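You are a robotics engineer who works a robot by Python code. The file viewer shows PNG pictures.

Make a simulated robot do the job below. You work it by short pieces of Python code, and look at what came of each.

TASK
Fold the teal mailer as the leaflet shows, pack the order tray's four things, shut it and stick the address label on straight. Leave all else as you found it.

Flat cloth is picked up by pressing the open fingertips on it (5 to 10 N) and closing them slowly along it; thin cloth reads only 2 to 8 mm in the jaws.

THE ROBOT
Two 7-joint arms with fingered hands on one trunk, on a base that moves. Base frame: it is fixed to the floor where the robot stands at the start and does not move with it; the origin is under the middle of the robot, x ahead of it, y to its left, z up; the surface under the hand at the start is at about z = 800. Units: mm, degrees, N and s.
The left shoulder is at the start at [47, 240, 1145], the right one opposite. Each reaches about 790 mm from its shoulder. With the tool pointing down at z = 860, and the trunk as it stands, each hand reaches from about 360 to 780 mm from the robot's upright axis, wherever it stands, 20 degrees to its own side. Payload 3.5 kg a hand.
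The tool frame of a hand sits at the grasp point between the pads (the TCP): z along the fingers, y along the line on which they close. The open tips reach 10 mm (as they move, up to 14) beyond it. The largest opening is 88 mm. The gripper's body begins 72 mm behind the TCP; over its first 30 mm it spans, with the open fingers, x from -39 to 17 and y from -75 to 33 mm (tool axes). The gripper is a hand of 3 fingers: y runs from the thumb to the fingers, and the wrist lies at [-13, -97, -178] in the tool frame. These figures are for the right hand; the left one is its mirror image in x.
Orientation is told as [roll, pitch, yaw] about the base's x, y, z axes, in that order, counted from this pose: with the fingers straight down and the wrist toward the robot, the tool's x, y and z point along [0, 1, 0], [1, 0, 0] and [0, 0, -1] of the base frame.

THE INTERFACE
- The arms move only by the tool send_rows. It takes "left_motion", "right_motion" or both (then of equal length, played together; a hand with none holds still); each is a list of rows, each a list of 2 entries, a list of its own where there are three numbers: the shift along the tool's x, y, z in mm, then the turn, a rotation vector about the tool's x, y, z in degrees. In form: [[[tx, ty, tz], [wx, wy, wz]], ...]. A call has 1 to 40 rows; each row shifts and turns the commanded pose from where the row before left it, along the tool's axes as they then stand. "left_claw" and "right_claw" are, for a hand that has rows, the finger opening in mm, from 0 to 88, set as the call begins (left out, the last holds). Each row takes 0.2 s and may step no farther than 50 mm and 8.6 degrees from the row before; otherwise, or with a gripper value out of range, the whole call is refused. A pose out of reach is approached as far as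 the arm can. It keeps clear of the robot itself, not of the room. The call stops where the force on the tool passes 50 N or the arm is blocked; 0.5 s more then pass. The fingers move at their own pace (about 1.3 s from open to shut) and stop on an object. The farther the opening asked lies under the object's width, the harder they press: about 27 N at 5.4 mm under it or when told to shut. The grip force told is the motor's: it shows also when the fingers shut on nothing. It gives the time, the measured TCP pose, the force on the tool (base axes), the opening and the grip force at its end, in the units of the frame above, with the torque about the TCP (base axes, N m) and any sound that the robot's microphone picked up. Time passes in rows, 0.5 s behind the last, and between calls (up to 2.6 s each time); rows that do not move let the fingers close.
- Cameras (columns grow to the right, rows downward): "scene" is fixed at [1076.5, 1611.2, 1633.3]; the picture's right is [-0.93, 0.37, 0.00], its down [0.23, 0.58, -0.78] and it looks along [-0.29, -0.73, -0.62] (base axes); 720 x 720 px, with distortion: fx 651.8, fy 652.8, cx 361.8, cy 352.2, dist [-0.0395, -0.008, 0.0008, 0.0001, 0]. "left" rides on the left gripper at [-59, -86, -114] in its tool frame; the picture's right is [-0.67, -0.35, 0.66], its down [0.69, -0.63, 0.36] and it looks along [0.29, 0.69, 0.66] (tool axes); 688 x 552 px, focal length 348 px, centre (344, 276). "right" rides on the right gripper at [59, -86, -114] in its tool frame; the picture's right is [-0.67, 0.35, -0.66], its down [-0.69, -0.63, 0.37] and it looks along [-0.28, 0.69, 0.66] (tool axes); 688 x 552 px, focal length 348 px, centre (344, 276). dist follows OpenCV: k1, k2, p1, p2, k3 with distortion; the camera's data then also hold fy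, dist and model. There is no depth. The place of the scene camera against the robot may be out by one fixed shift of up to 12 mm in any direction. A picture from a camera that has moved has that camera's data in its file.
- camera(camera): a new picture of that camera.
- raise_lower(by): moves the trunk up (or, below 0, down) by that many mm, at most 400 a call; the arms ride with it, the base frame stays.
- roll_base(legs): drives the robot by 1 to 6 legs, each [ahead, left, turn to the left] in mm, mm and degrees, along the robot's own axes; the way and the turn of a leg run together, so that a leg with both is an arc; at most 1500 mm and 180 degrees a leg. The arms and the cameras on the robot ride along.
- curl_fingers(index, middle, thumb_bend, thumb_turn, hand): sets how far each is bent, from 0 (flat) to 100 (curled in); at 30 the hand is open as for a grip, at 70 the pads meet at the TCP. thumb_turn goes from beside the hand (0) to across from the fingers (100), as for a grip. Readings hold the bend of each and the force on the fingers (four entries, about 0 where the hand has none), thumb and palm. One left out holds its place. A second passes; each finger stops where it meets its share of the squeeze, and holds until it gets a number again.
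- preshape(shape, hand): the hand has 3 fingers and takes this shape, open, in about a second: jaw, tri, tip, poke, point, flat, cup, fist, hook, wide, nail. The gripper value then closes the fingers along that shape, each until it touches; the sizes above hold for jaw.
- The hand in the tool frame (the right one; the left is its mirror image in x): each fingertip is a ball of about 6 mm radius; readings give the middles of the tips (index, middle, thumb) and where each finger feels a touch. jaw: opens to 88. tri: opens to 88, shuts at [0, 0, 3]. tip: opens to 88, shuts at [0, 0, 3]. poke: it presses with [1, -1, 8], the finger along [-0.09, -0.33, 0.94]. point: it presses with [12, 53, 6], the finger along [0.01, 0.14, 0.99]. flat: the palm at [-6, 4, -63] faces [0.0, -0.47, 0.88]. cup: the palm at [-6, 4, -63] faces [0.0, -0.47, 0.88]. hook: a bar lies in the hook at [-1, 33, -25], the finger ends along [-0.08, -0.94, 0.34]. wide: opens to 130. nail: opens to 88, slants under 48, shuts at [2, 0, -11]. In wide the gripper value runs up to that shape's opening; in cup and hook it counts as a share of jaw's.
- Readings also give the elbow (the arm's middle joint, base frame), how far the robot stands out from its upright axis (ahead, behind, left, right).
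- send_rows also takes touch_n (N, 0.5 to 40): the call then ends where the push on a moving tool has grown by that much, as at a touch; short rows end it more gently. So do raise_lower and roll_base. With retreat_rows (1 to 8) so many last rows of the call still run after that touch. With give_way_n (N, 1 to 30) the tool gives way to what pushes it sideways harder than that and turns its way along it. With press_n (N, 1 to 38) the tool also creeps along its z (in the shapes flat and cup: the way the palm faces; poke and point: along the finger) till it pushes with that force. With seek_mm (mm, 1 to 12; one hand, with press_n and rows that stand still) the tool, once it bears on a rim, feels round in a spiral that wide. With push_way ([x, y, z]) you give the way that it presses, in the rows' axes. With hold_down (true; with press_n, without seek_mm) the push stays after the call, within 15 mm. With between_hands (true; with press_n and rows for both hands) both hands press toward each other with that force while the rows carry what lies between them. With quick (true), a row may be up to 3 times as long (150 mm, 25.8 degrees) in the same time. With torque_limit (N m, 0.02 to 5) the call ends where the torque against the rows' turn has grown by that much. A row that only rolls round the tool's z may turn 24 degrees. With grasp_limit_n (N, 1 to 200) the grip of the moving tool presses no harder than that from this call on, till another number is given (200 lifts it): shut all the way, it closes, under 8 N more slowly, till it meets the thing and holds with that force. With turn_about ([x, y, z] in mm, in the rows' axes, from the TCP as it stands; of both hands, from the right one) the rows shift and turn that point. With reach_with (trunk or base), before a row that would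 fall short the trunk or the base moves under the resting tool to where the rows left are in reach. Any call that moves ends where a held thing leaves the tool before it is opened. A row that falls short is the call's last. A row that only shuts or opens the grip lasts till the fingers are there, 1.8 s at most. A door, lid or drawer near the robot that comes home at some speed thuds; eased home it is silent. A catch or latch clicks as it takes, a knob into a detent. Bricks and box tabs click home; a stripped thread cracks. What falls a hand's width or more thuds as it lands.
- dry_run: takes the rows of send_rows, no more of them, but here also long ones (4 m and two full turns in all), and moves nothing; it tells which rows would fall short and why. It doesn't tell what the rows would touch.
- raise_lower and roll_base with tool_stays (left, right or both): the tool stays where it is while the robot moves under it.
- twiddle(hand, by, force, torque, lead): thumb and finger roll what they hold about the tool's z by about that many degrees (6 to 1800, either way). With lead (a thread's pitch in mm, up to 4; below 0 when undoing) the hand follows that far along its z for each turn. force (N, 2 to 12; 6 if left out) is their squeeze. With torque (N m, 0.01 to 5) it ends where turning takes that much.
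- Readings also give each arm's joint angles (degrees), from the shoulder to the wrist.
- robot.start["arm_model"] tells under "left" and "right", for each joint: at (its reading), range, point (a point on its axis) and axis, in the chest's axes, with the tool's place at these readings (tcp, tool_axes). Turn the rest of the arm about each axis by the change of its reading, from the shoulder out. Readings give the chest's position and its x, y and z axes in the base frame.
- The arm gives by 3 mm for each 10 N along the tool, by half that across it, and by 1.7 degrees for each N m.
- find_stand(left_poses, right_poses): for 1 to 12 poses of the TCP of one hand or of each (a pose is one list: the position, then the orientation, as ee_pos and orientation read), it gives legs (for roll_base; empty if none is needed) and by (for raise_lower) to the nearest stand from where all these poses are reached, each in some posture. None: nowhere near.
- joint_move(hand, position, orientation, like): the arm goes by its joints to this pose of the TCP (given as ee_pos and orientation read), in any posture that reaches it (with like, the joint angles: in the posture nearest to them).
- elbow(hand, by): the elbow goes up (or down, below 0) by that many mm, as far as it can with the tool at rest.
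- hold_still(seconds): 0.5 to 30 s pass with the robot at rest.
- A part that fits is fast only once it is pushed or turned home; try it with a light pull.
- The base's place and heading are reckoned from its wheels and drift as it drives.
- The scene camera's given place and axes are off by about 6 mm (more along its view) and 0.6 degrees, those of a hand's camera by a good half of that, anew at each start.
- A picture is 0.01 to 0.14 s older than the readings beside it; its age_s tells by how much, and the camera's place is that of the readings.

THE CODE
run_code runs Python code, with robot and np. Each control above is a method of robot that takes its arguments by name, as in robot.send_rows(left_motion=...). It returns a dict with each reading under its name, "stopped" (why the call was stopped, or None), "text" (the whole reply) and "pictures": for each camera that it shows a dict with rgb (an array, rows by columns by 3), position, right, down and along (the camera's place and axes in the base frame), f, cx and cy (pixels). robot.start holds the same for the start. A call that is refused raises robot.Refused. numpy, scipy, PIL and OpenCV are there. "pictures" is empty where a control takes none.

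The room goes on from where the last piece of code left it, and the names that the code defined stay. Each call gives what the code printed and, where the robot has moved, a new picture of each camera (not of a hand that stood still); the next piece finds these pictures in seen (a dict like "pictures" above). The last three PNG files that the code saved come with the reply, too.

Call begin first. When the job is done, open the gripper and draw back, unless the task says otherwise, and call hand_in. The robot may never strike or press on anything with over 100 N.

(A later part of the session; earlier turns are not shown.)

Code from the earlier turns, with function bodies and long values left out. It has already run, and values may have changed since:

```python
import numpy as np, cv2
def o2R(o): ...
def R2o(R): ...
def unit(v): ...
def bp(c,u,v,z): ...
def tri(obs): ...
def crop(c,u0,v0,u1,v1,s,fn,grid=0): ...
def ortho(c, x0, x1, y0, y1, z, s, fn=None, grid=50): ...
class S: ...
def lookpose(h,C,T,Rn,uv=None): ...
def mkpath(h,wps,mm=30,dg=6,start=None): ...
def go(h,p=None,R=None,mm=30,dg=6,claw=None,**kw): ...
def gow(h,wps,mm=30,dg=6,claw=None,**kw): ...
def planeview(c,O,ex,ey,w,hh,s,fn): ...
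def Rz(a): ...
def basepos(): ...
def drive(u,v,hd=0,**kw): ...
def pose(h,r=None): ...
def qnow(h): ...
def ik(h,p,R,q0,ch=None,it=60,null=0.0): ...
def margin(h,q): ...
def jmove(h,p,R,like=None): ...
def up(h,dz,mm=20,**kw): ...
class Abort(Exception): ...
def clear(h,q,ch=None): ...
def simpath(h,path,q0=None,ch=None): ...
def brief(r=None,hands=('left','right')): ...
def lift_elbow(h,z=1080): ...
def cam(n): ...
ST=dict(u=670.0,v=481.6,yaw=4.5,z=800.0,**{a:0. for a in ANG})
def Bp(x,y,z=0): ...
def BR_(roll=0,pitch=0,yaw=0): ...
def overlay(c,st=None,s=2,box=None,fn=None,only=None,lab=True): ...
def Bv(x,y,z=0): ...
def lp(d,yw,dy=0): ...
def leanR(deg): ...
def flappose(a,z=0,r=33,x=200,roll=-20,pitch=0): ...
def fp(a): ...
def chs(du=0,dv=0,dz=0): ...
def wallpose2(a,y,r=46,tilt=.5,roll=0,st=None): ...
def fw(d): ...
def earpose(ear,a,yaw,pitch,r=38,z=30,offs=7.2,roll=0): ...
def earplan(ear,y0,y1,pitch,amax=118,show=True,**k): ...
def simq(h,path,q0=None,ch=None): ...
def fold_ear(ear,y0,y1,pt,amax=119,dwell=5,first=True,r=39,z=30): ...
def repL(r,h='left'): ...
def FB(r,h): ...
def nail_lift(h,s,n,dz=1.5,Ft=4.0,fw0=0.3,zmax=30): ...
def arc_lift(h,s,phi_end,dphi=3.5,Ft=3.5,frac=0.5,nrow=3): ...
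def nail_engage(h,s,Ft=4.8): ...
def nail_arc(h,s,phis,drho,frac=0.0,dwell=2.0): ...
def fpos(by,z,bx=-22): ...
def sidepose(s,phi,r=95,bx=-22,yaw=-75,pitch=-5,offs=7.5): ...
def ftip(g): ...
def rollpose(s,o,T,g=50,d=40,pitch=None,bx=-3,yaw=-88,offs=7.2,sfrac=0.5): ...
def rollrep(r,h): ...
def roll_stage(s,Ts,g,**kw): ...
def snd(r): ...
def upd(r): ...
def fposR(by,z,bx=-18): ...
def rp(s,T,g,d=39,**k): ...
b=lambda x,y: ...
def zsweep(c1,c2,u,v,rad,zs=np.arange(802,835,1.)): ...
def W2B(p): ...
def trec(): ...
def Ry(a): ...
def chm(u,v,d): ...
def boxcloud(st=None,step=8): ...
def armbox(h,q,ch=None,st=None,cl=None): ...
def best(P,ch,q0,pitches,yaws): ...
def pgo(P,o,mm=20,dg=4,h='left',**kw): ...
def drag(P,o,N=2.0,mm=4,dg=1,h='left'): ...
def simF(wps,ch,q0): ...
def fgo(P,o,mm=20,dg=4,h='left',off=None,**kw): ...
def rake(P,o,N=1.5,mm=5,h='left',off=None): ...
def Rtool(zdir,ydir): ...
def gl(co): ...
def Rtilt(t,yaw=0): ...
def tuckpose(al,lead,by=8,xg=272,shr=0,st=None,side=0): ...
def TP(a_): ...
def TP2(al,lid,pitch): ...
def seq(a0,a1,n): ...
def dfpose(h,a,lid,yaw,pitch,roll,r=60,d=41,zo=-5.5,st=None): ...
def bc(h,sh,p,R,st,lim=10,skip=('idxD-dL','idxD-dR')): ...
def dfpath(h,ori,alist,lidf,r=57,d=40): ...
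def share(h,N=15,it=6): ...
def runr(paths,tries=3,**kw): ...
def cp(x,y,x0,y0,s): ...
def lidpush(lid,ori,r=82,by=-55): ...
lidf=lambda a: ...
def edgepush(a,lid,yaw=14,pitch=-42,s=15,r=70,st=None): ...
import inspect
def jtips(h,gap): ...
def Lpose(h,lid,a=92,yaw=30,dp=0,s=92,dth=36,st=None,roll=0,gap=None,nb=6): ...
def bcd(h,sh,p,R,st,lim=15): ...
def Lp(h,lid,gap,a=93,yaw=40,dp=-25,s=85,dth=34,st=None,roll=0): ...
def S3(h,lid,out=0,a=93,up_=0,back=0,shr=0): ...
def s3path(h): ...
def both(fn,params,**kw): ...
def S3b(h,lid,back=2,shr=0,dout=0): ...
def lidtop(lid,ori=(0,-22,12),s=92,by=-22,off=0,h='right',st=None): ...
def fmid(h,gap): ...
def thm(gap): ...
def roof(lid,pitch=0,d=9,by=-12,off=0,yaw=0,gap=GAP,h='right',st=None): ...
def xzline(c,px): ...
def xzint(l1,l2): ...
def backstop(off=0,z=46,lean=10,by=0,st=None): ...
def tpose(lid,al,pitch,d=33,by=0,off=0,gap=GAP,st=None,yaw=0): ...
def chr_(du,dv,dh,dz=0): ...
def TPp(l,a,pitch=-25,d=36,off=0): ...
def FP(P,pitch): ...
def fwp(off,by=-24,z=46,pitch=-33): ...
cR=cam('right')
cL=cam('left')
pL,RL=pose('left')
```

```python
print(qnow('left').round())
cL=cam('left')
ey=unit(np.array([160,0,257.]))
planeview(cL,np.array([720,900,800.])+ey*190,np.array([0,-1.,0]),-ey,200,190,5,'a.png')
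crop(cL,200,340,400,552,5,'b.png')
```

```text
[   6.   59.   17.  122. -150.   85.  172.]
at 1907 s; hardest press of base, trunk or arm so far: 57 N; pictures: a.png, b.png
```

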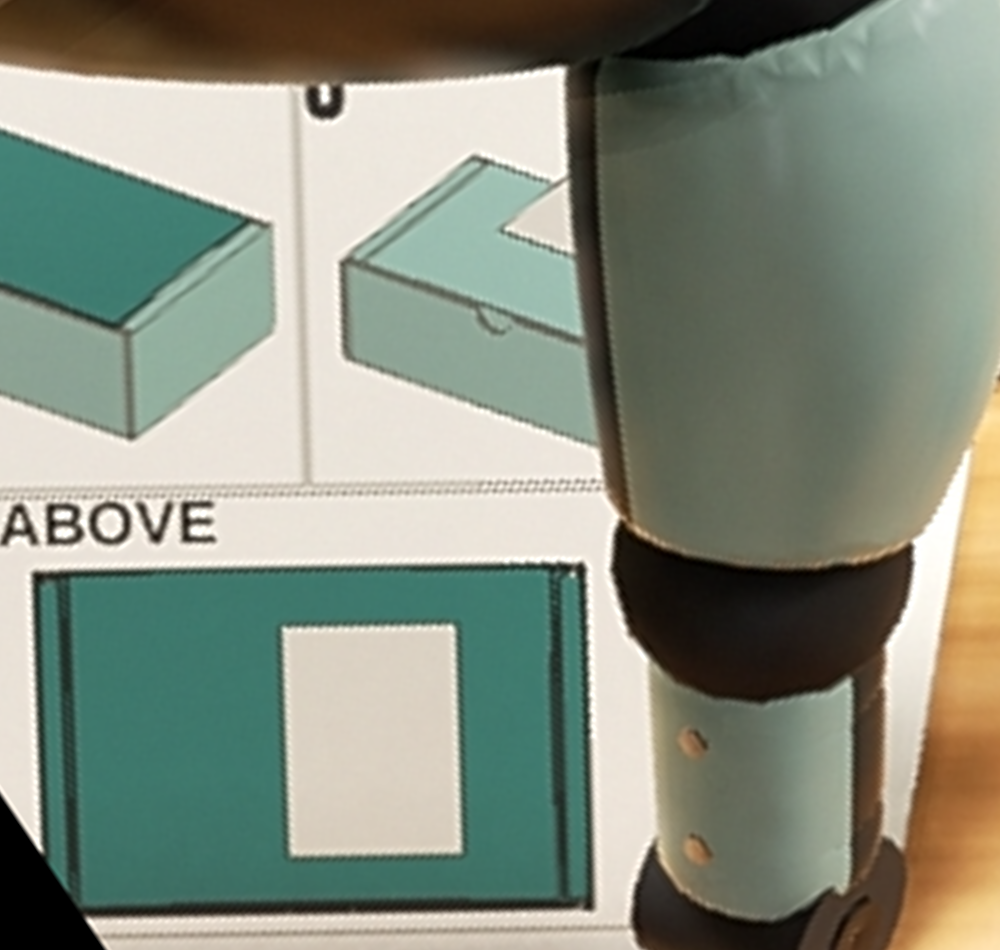

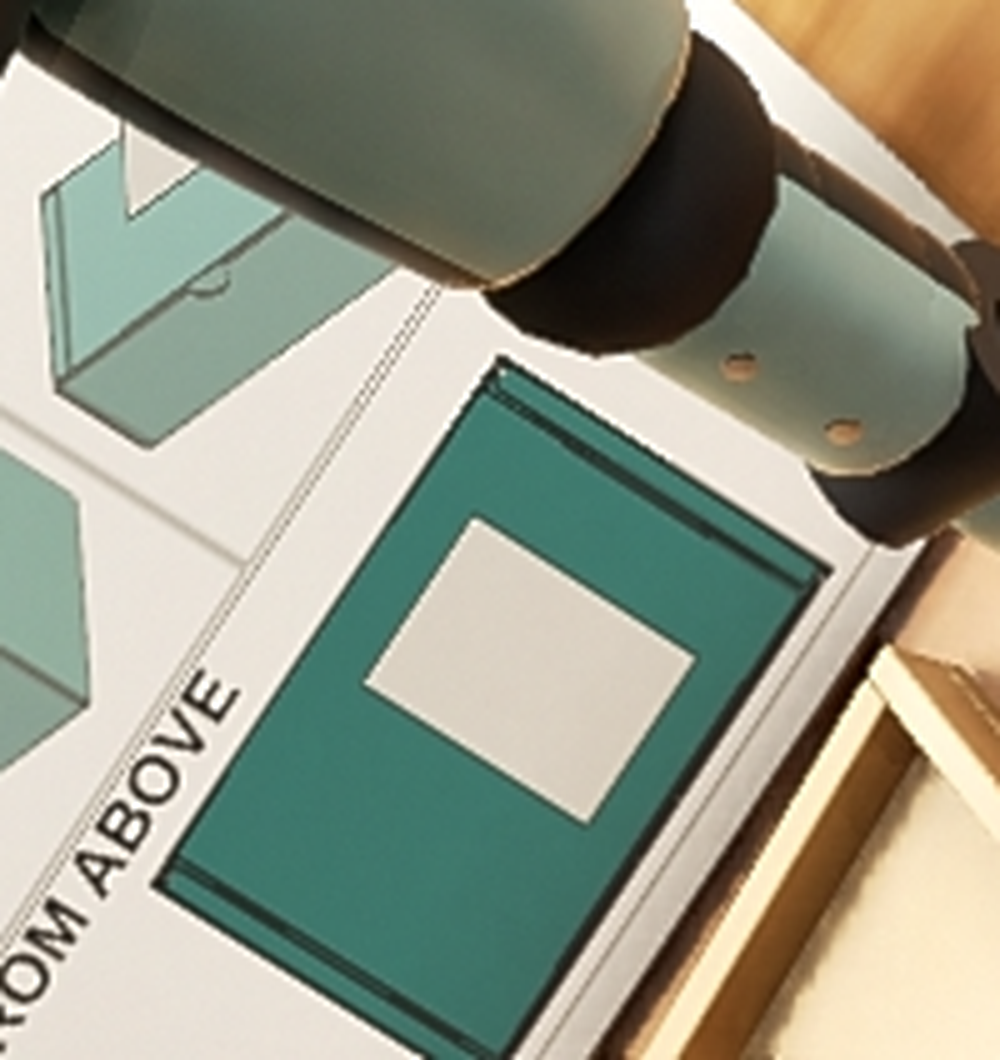

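```python
try:
    up('right',70)
    b0=basepos(); upd(robot.roll_base(legs=[[-140,0,0]])); 
    drive(-40,300,hd=0)
except Abort as e: print('ABORT',e)
brief(); print(qnow('left').round(),qnow('right').round())
```

```text
base [-40.38541461 300.41862174   0.        ] None
t=1912.7
 L p=[419.6, 703.0, 961.6] o=[-0.1, -10.1, -4.8] F=[0.9, -0.0, 0.5] gap=86.3 ff=[0.1, 0.0, 0.0, 0.1] tips=[[467.0, 693.4, 967.8], [470.5, 707.6, 967.3], [370.6, 707.7, 952.0]] elb=[  40.  802. 1000.]
 R p=[401.9, 431.0, 991.2] o=[0.1, -10.2, 6.4] F=[0.4, 0.4, -0.2] gap=44.9 ff=[0.0, 0.0, 0.0, 0.0] tips=[[430.4, 439.3, 992.3], [431.3, 425.5, 993.1], [374.3, 428.4, 983.5]] elb=[ 325.  119. 1122.]
[   6.   59.   17.  122. -150.   85.  173.] [  91.   12.  -69.  101.   79. -126.  137.]
at 1913 s; hardest press of base, trunk or arm so far: 57 N; pictures: scene, right, left
```

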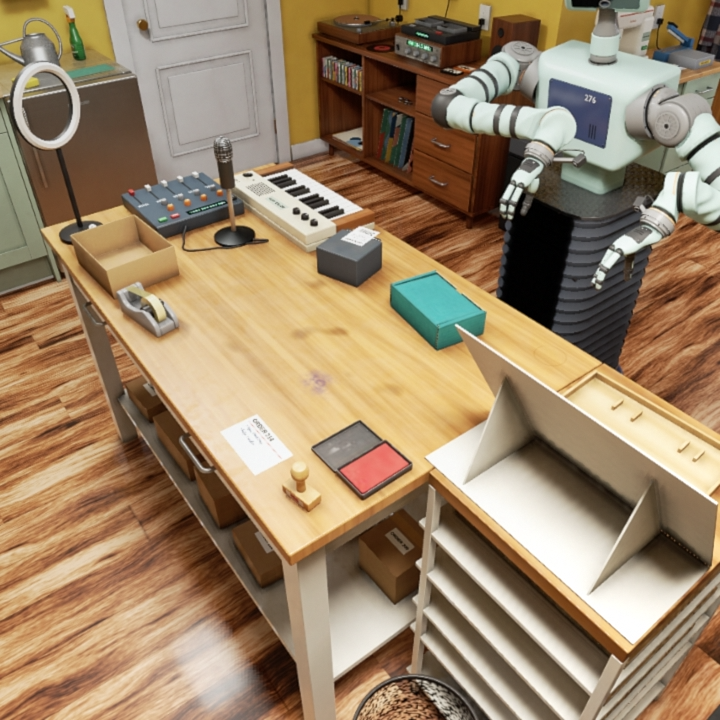

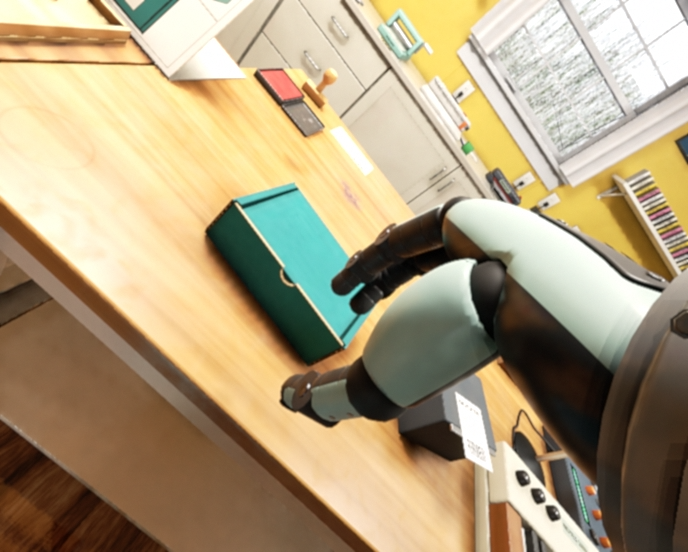

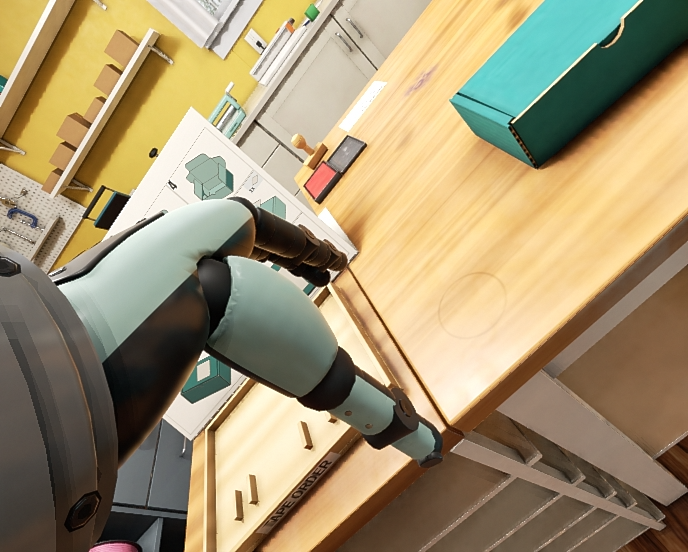

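```python
tgt=np.array([470,620,1010.]); Rt_=o2R([0,-10,-10])
out=ik('left',tgt,Rt_,np.array([99,55,-110,112,61,-60,110.]),null=0.05); print(out)
try: jmove('left',tgt,Rt_,like=[float(x) for x in out[0]])
except Exception as e: print('ERR',e)
print(qnow('left').round())
p,R=lookpose('right',np.array([500,150,1060.]),np.array([600,150,884.]),o2R([0,-10,0]),uv=(200,300))
print(p,R2o(R),simpath('right',mkpath('right',[(p,R)])))
```

```text
(array([ 98.41743203,  98.41076628, -98.18511353, 121.92696281,
        71.15866436, -41.95306906,  65.91062849]), np.float64(7.958078640513122e-13), np.float64(5.990508415927755e-13))
[ 93.  98. -92. 122.  72. -44.  66.]
[589.44086169  96.62899623 947.58595187] [ 2.59029496 -1.68809815  1.1559668 ] {'clear': (127, 'palm', 'printer'), 'err': 0.0, 'margin': 35, 'elbow_z': 1101, 'q': array([ 69.,  54., -54.,  90.,  74., -79.,  73.])}
at 1917 s; hardest press of base, trunk or arm so far: 57 N; pictures: scene, left
```

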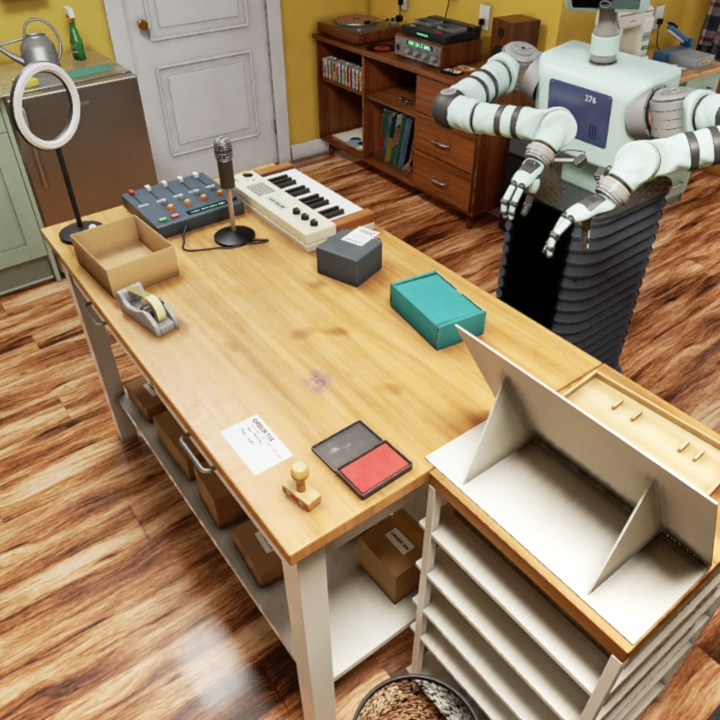

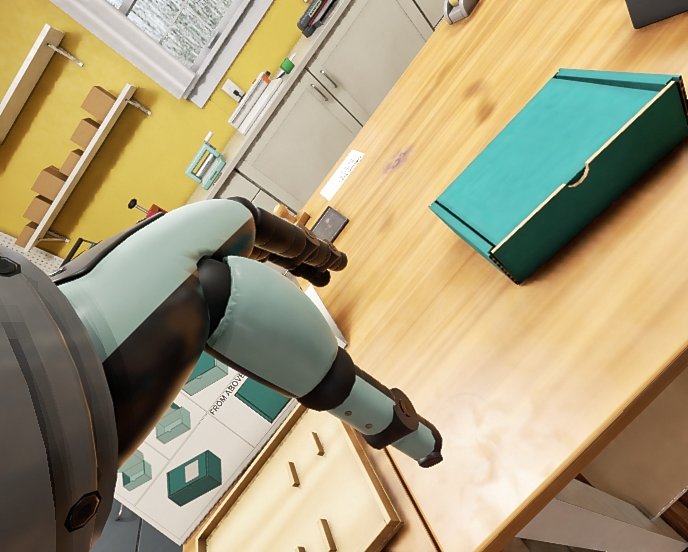

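```python
drive(30,290)
try:
    gow('right',[(np.array([520,200,1010.]),o2R([0,-5,5])),(np.array([590,80,945.]),o2R([0,0,5]))],claw={'right':88} if False else None)
except Abort as e: print('ABORT',e)
A1=cam('right'); brief(hands=['right'])
ortho(A1,520,720,70,240,884,5,'a.png',grid=20)
crop(A1,0,100,400,500,3,'b.png')
```

```text
base [ 2.32596253e+01  2.89306066e+02 -2.00000000e-01] None
t=1923.3
 R p=[588.6, 80.3, 944.1] o=[0.0, -0.2, 4.9] F=[-0.2, 0.5, 0.3] gap=44.9 ff=[0.0, 0.1, 0.1, 0.0] tips=[[617.0, 87.9, 940.1], [617.7, 74.1, 941.0], [560.0, 78.4, 941.3]] elb=[ 304. -159. 1094.]
at 1923 s; hardest press of base, trunk or arm so far: 57 N; pictures: scene, right, left, a.png, b.png
```

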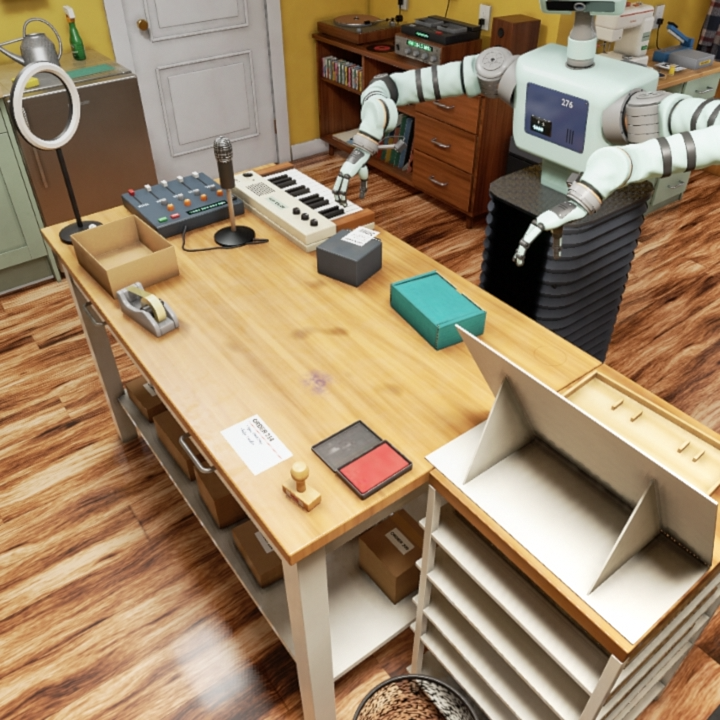

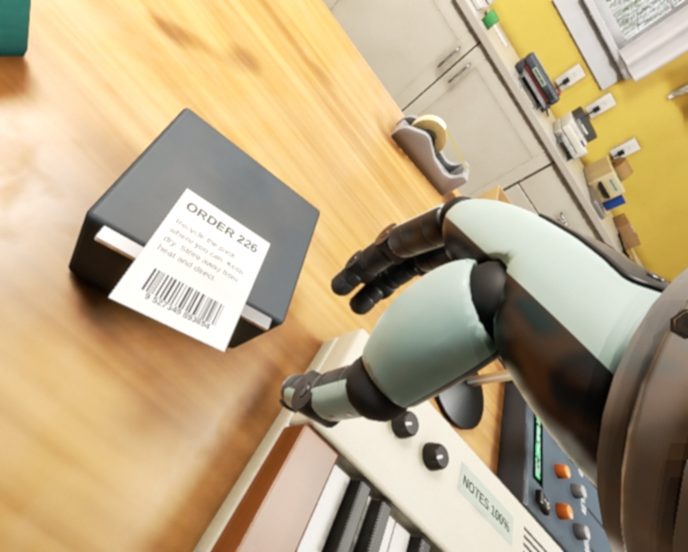

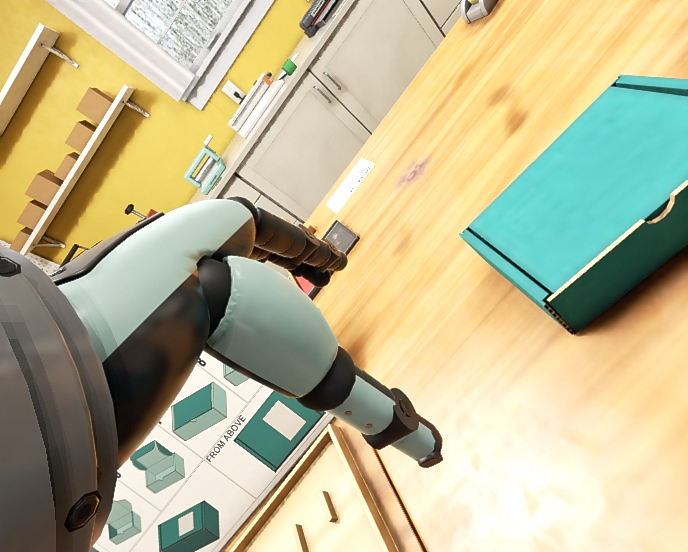

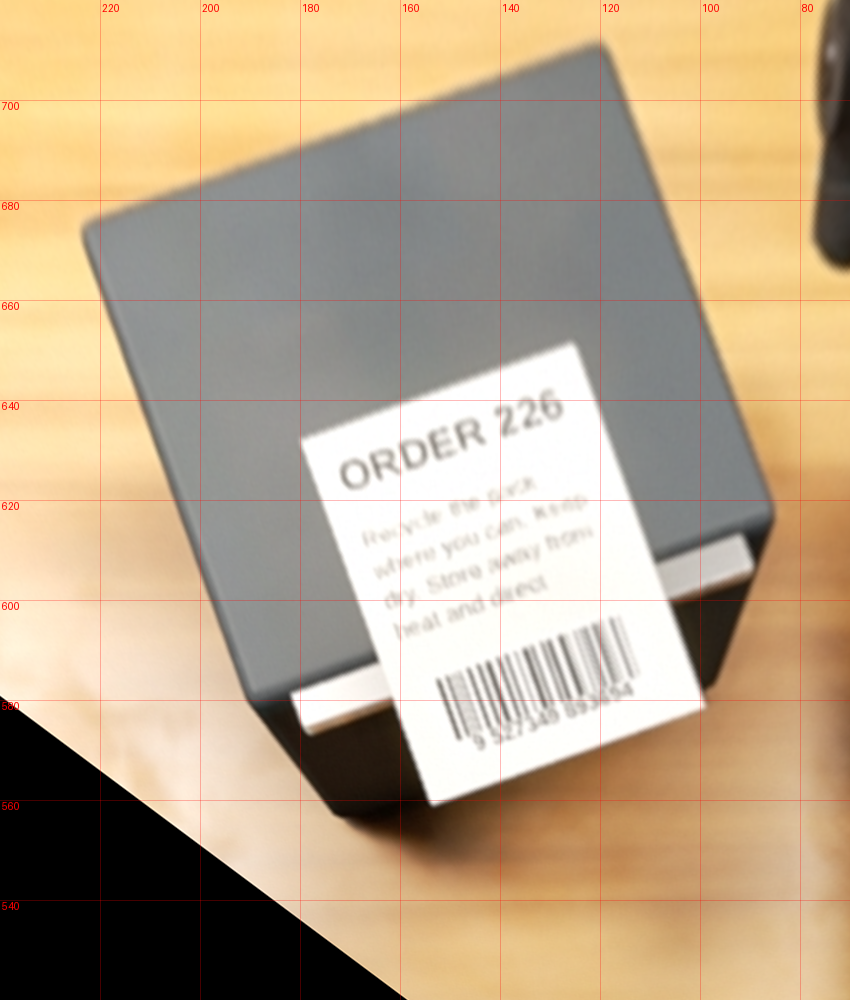

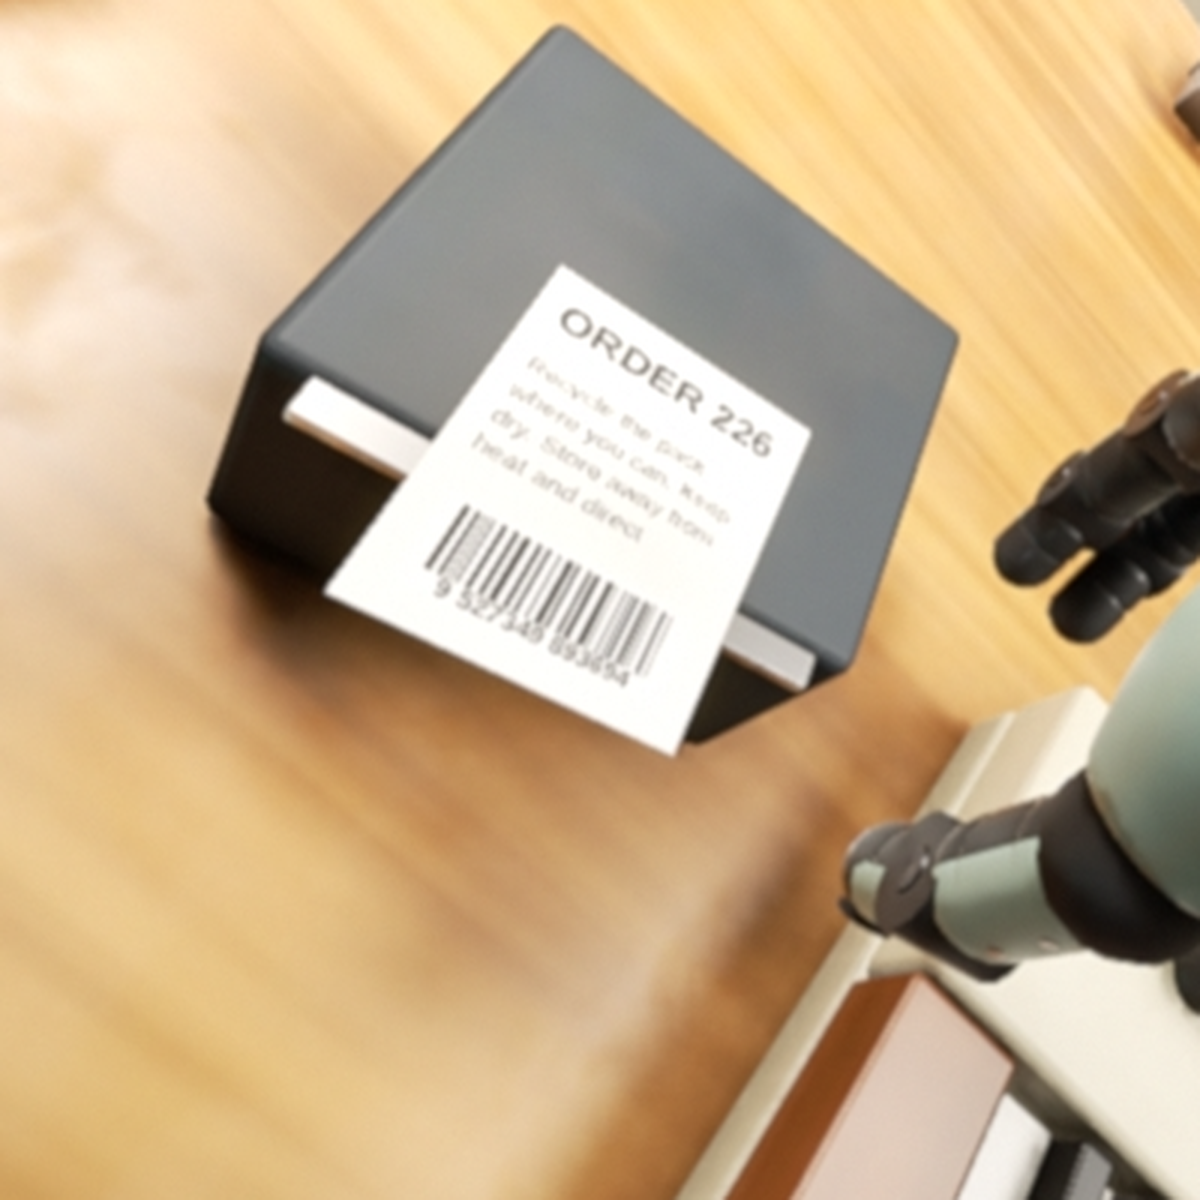

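```python
def Rup(psi,tau,flip=True):
    ps,ta=np.radians(psi),np.radians(tau)
    z=np.array([np.cos(ta)*np.cos(ps),np.cos(ta)*np.sin(ps),-np.sin(ta)]); y=np.array([-np.sin(ta)*np.cos(ps),-np.sin(ta)*np.sin(ps),-np.cos(ta)])
    return Rtool(z,y if flip else -y)
print(Rup(0,0).round(2))
def sols(h,p,R,ch=None,n=40,seed=0):
    rng=np.random.default_rng(seed); S=[]
    for k in range(n):
        q0=np.array([70,60,-70,100,0,0,0.])+rng.uniform(-1,1,7)*np.array([50,40,60,20,150,130,160])
        q,e1,e2=ik(h,p,R,q0,ch=ch,null=0.1)
        if e1<1 and e2<1 and not any(np.abs(q-s_).max()<30 for s_ in S): S.append(q)
    return S
Ppick=np.array([578,130,881.]); Pplace=Bp(-25,-20.5,86)
for h,d in [('right',(0,0,0)),('right',(-60,30,0))]:
    ch=chs(*d)
    for q in sols(h,Ppick,Rup(19.3,0),ch):
        pth=mkpath(h,[(Ppick+np.array([-20,0,60]),Rup(19.3,0)),(Pplace+np.array([0,0,50]),Rup(-9,0)),(Pplace,Rup(-9,22))],start=(Ppick,Rup(19.3,0)))
        print(h,d,q.round(),margin(h,q),clear(h,q,ch),simpath(h,pth,q0=q,ch=ch))
```

```text
[[ 0. -0.  1.]
 [-1. -0.  0.]
 [ 0. -1. -0.]]
right (0, 0, 0) [  96.   56. -124.  117.  162.   56.  108.] 2.0 (35, 'palm', 'keys') {'clear': (46, 'palm', 'keys'), 'err': 216.0, 'margin': 2, 'elbow_z': 1031, 'q': array([ 75., -12., -49.,  51., 162., 106.,  40.])}
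right (0, 0, 0) [  31.   46.  -39.  116.   34.  -67. -118.] 27.761334154913698 (35, 'palm', 'keys') {'clear': (46, 'palm', 'keys'), 'err': 0.1, 'margin': 5, 'elbow_z': 926, 'q': array([  69.,  -18.,  -34.,   51.,   33., -108.,  -81.])}
right (0, 0, 0) [ 69.  62. -89. 117.  22. -57. -74.] 26.632569133359098 (35, 'palm', 'keys') {'clear': (46, 'palm', 'keys'), 'err': 0.1, 'margin': 16, 'elbow_z': 1076, 'q': array([ 86.,  -5., -71.,  51.,  70., -98., -65.])}
right (0, 0, 0) [ 17. -21.  14. 115.  31. -87. 170.] 2.0 (34, 'palm', 'keys') {'clear': (25, 'palm', 'table'), 'err': 168.4, 'margin': 2, 'elbow_z': 869, 'q': array([ 27., -21.,  -5.,  84.,  30., -59., 170.])}
right (0, 0, 0) [ 16. -15.   9. 115. 162.  86. -53.] 2.0 (35, 'palm', 'keys') {'clear': (46, 'palm', 'keys'), 'err': 0.2, 'margin': 2, 'elbow_z': 862, 'q': array([ 67., -21., -28.,  50., 137., 107.,  27.])}
right (-60, 30, 0) [ 101.   53. -130.  104.  162.   41.  122.] 2.0 (35, 'palm', 'keys') {'clear': (46, 'palm', 'keys'), 'err': 135.1, 'margin': 2, 'elbow_z': 1215, 'q': array([ 117.,    9., -145.,   79.,  162.,   22.,  170.])}
right (-60, 30, 0) [  40.   50.  -44.  103.   39.  -54. -122.] 40.587499409704705 (35, 'palm', 'keys') {'clear': (46, 'palm', 'keys'), 'err': 0.1, 'margin': 11, 'elbow_z': 969, 'q': array([ 79., -12., -39.,  36.,  41., -93., -88.])}
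right (-60, 30, 0) [ 76.  62. -95. 104.  21. -42. -77.] 39.74045871022926 (35, 'palm', 'keys') {'clear': (46, 'palm', 'keys'), 'err': 0.1, 'margin': 18, 'elbow_z': 1097, 'q': array([ 91.,  -5., -77.,  36.,  76., -83., -80.])}
right (-60, 30, 0) [ 32. -20.  29. 103.  32. -86. 163.] 3.0778865640058797 (35, 'palm', 'keys') {'clear': (42, 'palm', 'table'), 'err': 369.6, 'margin': 2, 'elbow_z': 887, 'q': array([ 134.,  -21.,  145.,   64., -107.,  -31.,  170.])}
right (-60, 30, 0) [ 31. -19.  28. 103. 162.  86. -66.] 2.0 (35, 'palm', 'keys') {'clear': (46, 'palm', 'keys'), 'err': 0.1, 'margin': 2, 'elbow_z': 889, 'q': array([ 75., -21., -11.,  35., 137.,  92.,  26.])}
at 1923 s; hardest press of base, trunk or arm so far: 57 N; pictures: none, as the robot has not moved
```

```python
try:
    go('right',np.array([480,150,1040.]),o2R([0,-25,10]))
    dirL=Rz(19.3)@np.array([1,0,0.])
    ph=np.array([500,130,990.]); Rh=Rup(19.3,15)
    q,e1,e2=ik('right',ph,Rh,np.array([69,62,-89,117,22,-57,-74.]),null=0.05); print(q.round(),e1,e2)
    pth=mkpath('right',[(ph,Rh)]); print('by rows',simpath('right',pth))
    pth2=mkpath('right',[(Ppick-50*dirL+np.array([0,0,30]),Rup(19.3,0)),(Ppick,Rup(19.3,0))],start=(ph,Rh)); print(simpath('right',pth2,q0=q))
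except Abort as e: print('ABORT',e)
print(qnow('right').round())
```

```text
[ 88.  75. -85. 139.  68. -73. -82.] 4.98798976161204e-13 6.931761991137687e-14
by rows {'clear': (99, 'palm', 'keys'), 'err': 76.3, 'margin': 2, 'elbow_z': 870, 'q': array([  13.,  -21.,    9.,  138.,   37., -109.,  170.])}
{'clear': (35, 'palm', 'keys'), 'err': 0.0, 'margin': 6, 'elbow_z': 1099, 'q': array([ 66.,  62., -86., 117.,  22., -57., -76.])}
[  40.   34.  -19.  144.   62. -127.   86.]
at 1926 s; hardest press of base, trunk or arm so far: 57 N; pictures: scene, right
```

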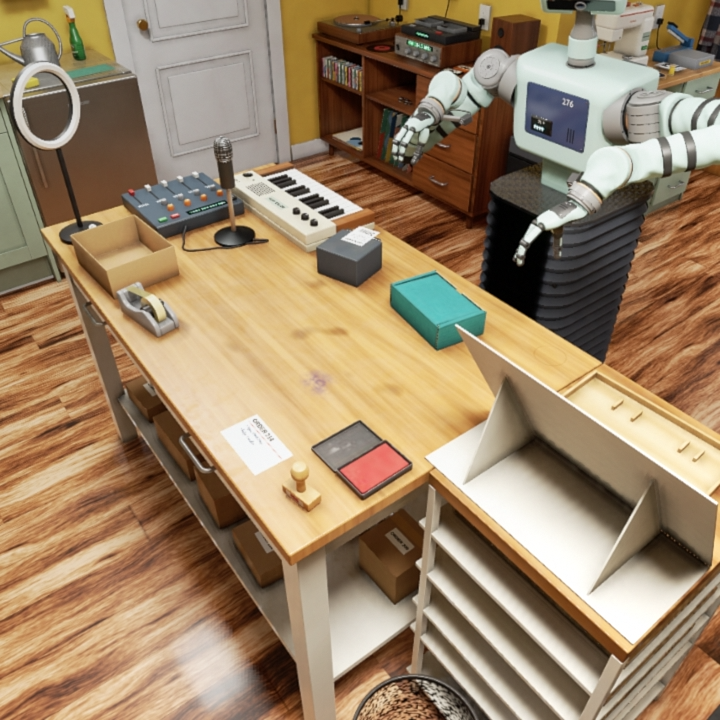

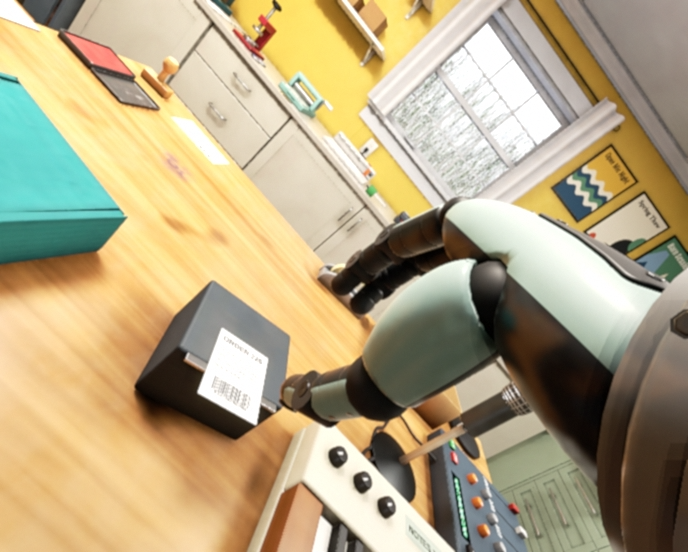

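```python
A2=cam('right')
drive(-190,310)
ph=np.array([345,150,1010.]); Rh=Rup(19.3,10)
q,e1,e2=ik('right',ph,Rh,np.array([76,62,-95,110,21,-45,-77.]),null=0.05); print(q.round(),e1,e2)
try: jmove('right',ph,Rh,like=[float(x) for x in q])
except Exception as e: print('ERR',e)
print(qnow('right').round()); brief()
drive(-45,305)
brief()
```

```text
base [-1.83284106e+02  3.09019444e+02  3.00000000e-01] None
[ 95.  74. -92. 129.  64. -62. -87.] 2.21980646867526e-13 4.642680264961957e-14
[ 93.  74. -90. 129.  64. -63. -87.]
t=1931.2
 L p=[326.3, 629.3, 1010.0] o=[0.2, -9.9, -9.9] F=[0.0, -0.3, 0.0] gap=86.3 ff=[0.0, 0.0, 0.1, 0.0] tips=[[372.6, 615.5, 1016.0], [377.4, 629.3, 1015.6], [277.9, 638.3, 1000.6]] elb=[ -28.  822. 1248.]
 R p=[345.5, 150.5, 1010.1] o=[-0.7, 79.9, -161.4] F=[0.5, -0.5, 0.5] gap=44.9 ff=[0.0, 0.0, 0.0, 0.1] tips=[[346.2, 145.4, 980.8], [340.9, 158.2, 981.5], [352.9, 152.6, 1037.8]] elb=[  87. -145. 1225.]
base [-4.91115364e+01  3.02631041e+02  1.00000000e-01] None
t=1933.0
 L p=[466.1, 626.2, 1007.9] o=[0.1, -9.8, -9.9] F=[-0.3, -0.6, 0.2] gap=86.3 ff=[0.0, 0.1, 0.0, 0.0] tips=[[512.4, 612.5, 1013.8], [517.2, 626.2, 1013.4], [417.6, 635.3, 998.6]] elb=[ 111.  818. 1246.]
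 R p=[485.1, 146.2, 1008.9] o=[-1.3, 79.8, -162.0] F=[-0.4, 0.0, 0.0] gap=44.9 ff=[0.0, 0.1, 0.0, 0.0] tips=[[485.7, 141.1, 979.6], [480.4, 153.9, 980.3], [492.6, 148.1, 1036.6]] elb=[ 228. -151. 1225.]
at 1933 s; hardest press of base, trunk or arm so far: 57 N; pictures: scene, right, left
```

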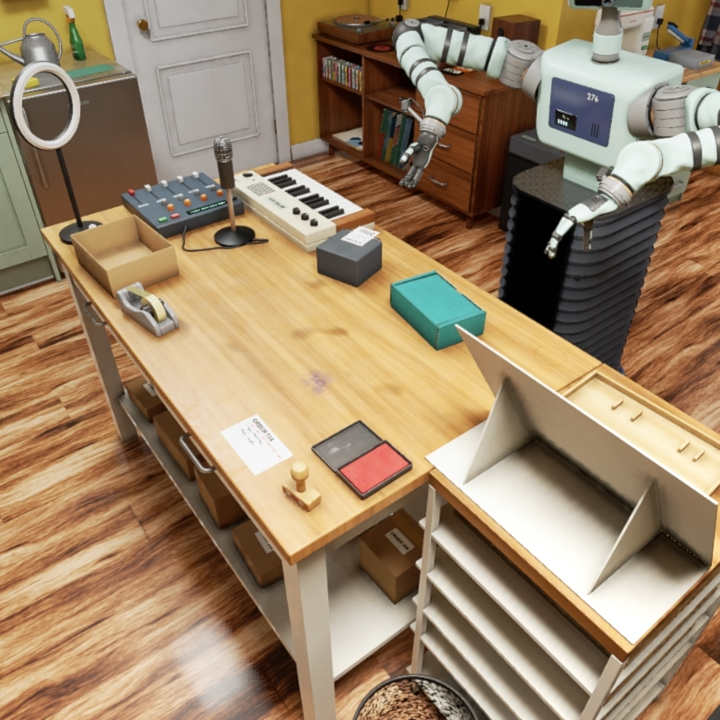

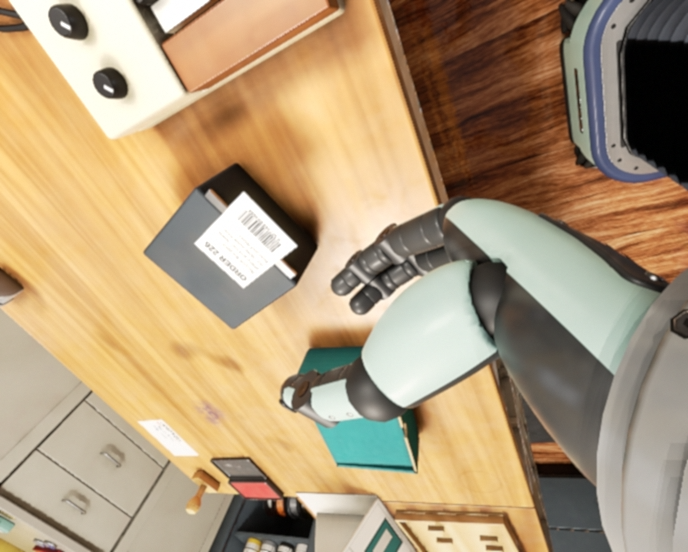

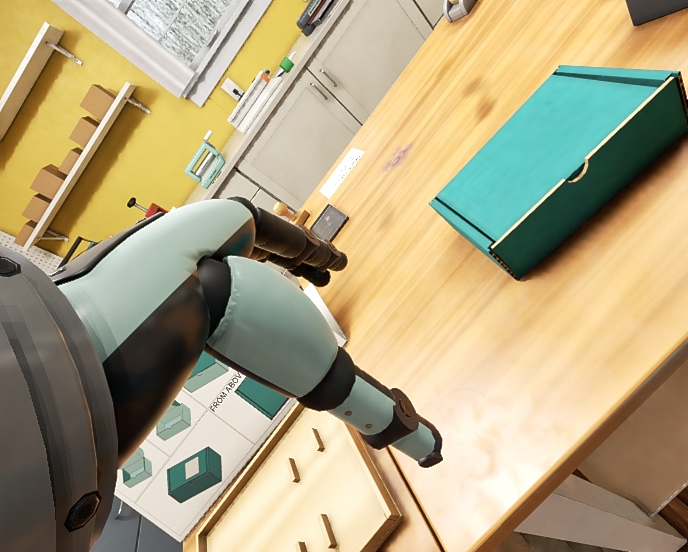

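```python
def whitequad(c,seed,thr=None):
    im=c['rgb'].astype(int); m=((im.min(2)>205)&((im.max(2)-im.min(2))<28)).astype(np.uint8)
    return m
B0=cam('right')
try:
    go('right',np.array([565,128,955.]),Rup(19.3,5),claw={'right':26} if False else 26)
    B1=cam('right')
    go('right',np.array([530,114,900.]),Rup(19.3,0),mm=15)
    B2=cam('right')
except Abort as e: print('ABORT',e)
brief(hands=['right']); print(qnow('right').round())
crop(B1,100,150,420,470,3,'a.png'); crop(B2,100,200,420,520,3,'b.png')
```

```text
t=1936.0
 R p=[529.2, 113.3, 899.8] o=[-56.8, 89.7, 142.5] F=[0.1, -0.9, 0.1] gap=27.4 ff=[0.0, 0.1, 0.0, 0.0] tips=[[533.4, 108.8, 881.5], [529.0, 122.6, 881.1], [530.7, 113.2, 919.2]] elb=[ 219. -159. 1121.]
[ 68.  67. -85. 114.  25. -48. -82.]
at 1936 s; hardest press of base, trunk or arm so far: 57 N; pictures: scene, right, a.png, b.png
```

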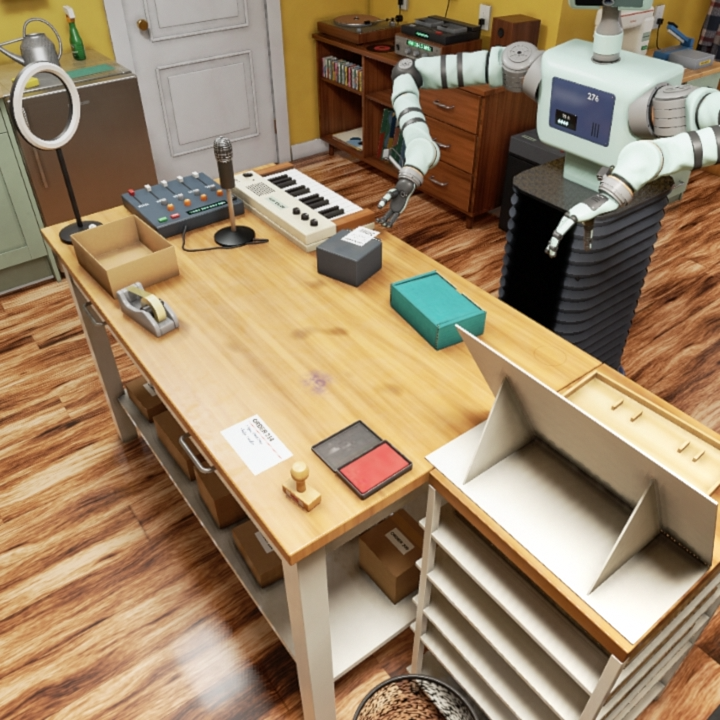

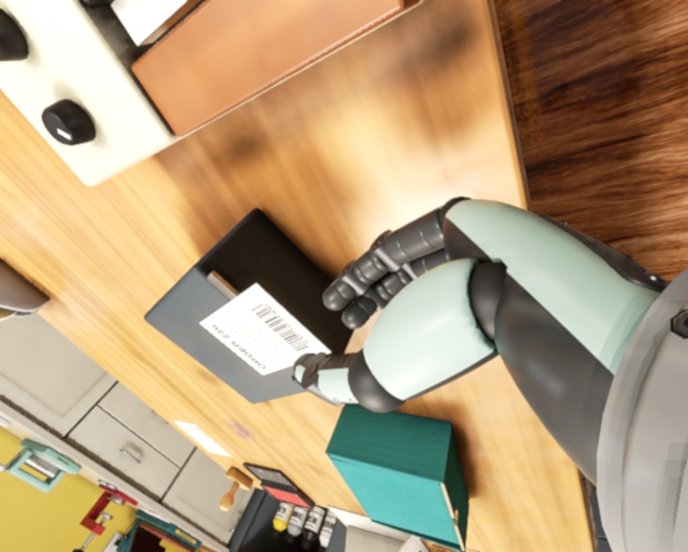

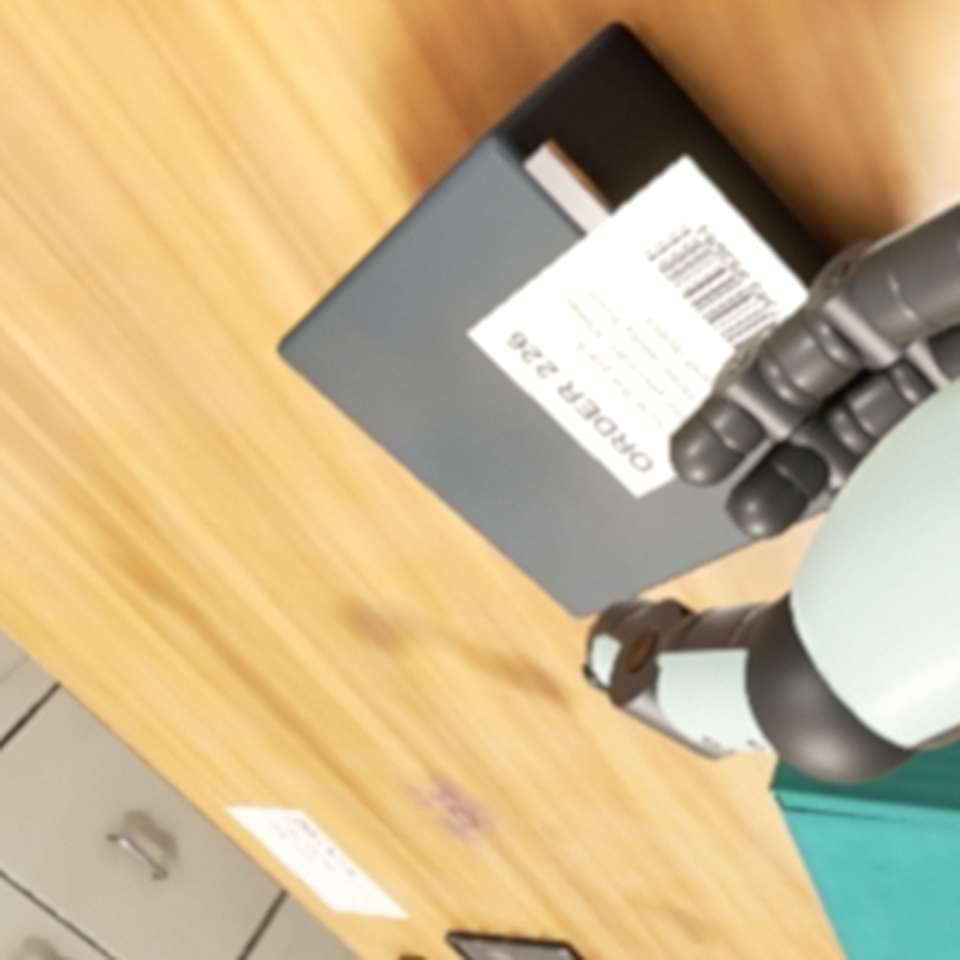

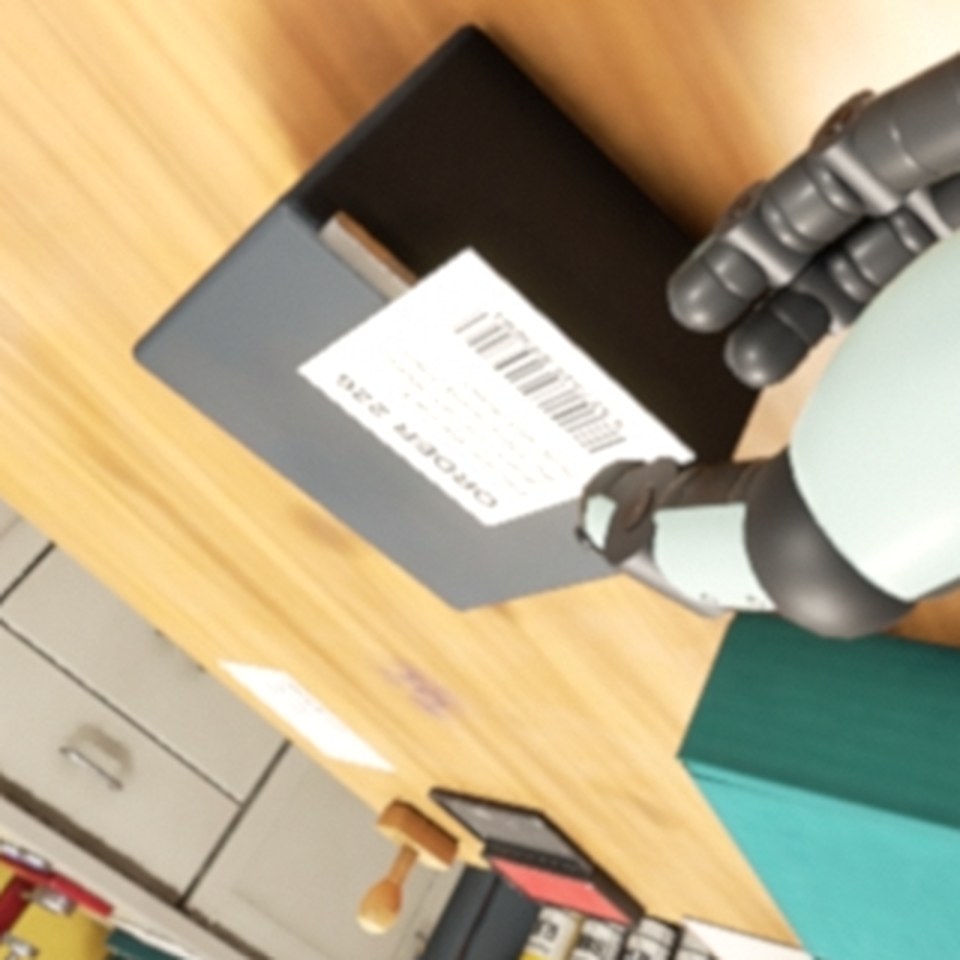

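```python
def q1(x,y): return (100+x/3-0.5+0.17,150+y/3-0.5+0.17)
def q2(x,y): return (100+x/3-0.5+0.17,200+y/3-0.5+0.17)
def qa(x,y): return (x/3-0.33,100+y/3-0.33)
LC={}
for nm,o in {'NR':[(B1,*q1(686,154)),(B2,*q2(468,246))],'FR':[(B1,*q1(467,332)),(B2,*q2(297,370))],'FL':[(B1,*q1(638,497)),(B2,*q2(489,527))],'bar':[(B1,*q1(550,139)),(B2,*q2(340,210))]}.items():
    LC[nm]=tri(o); print(nm,LC[nm])
for nm,o in {'NR':[(B1,*q1(686,154)),(B2,*q2(468,246)),(A1,*qa(677,756))],'FR':[(B1,*q1(467,332)),(B2,*q2(297,370)),(A1,*qa(812,432))],'FL':[(B1,*q1(638,497)),(B2,*q2(489,527)),(A1,*qa(562,263))],'NL':[(B2,*q2(696,456)),(A1,*qa(324,593))]}.items():
    print(nm,tri(o))
for z in [878,880,882,884]:
    P_=[bp(B2,*q2(*a),z) for a in [(468,246),(297,370),(489,527),(696,456)]]
    print(z,np.round(P_,1).tolist(),[round(float(np.linalg.norm(P_[i]-P_[(i+1)%4])),1) for i in range(4)])
```

```text
NR (array([582.57983484,  99.8023723 , 873.54387345]), [0.06615443716174613, 0.06615443716175531])
FR (array([658.35428139, 125.70134613, 875.34794821]), [0.2962024292606551, 0.2962024292605436])
FL (array([639.59063681, 184.05664555, 873.88417508]), [0.310275346762778, 0.3102753467626107])
bar (array([612.33527503,  88.95925678, 870.64955432]), [0.0767397282824875, 0.07673972828251431])
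NR (array([581.3792853 ,  98.28712042, 875.9551144 ]), [0.7005944564807416, 1.2930835996273673, 1.7419482772689963])
FR (array([657.89324396, 125.22771335, 875.95889546]), [0.07260646384408184, 0.6105804266261192, 0.5811742579548889])
FL (array([638.82350526, 183.08041922, 874.72611399]), [0.12056751268044436, 0.6421000513167611, 0.5394897468983048])
NL (array([561.10772701, 155.4006569 , 874.99191952]), [1.0037410983314088, 1.0037410983314536])
878 [[576.9, 96.9, 878.0], [653.0, 123.6, 878.0], [632.2, 178.6, 878.0], [556.8, 152.2, 878.0]] [80.6, 58.8, 79.8, 58.8]
880 [[574.3, 95.6, 880.0], [649.1, 121.8, 880.0], [628.6, 175.7, 880.0], [554.7, 149.9, 880.0]] [79.2, 57.7, 78.3, 57.8]
882 [[571.8, 94.3, 882.0], [645.1, 119.9, 882.0], [625.0, 172.9, 882.0], [552.5, 147.6, 882.0]] [77.7, 56.6, 76.9, 56.7]
884 [[569.2, 93.0, 884.0], [641.2, 118.1, 884.0], [621.5, 170.1, 884.0], [550.3, 145.2, 884.0]] [76.2, 55.6, 75.4, 55.6]
at 1936 s; hardest press of base, trunk or arm so far: 57 N; pictures: none, as the robot has not moved
```

```python
dirL=Rz(19.4)@np.array([1,0,0.]); Nm=np.array([569.2,126.3,876.0]); Ppick=Nm+8*dirL; Rp=Rup(19.4,0)
print(simpath('right',mkpath('right',[(Ppick-35*dirL,Rp),(Ppick,Rp)])))
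try:
    go('right',Ppick-35*dirL,Rp,mm=10)
    go('right',Ppick,Rp,mm=5,touch_n=3)
except Abort as e: print('ABORT',e)
brief(hands=['right'])
B3=cam('right'); crop(B3,150,180,450,480,3,'a.png'); crop(cam('scene'),320,190,420,270,9,'b.png')
```

```text
{'clear': (26, 'palm', 'keys'), 'err': 0.0, 'margin': 36, 'elbow_z': 1103, 'q': array([ 69.,  58., -86., 100.,  25., -42., -86.])}
t=1939.1
 R p=[577.6, 127.2, 876.3] o=[107.9, 89.8, -52.9] F=[0.2, -0.5, 0.0] gap=27.4 ff=[0.1, 0.0, 0.1, 0.0] tips=[[581.9, 122.6, 858.0], [577.5, 136.4, 857.6], [578.9, 127.2, 895.7]] elb=[ 249. -127. 1105.]
at 1939 s; hardest press of base, trunk or arm so far: 57 N; pictures: scene, right, a.png, b.png
```

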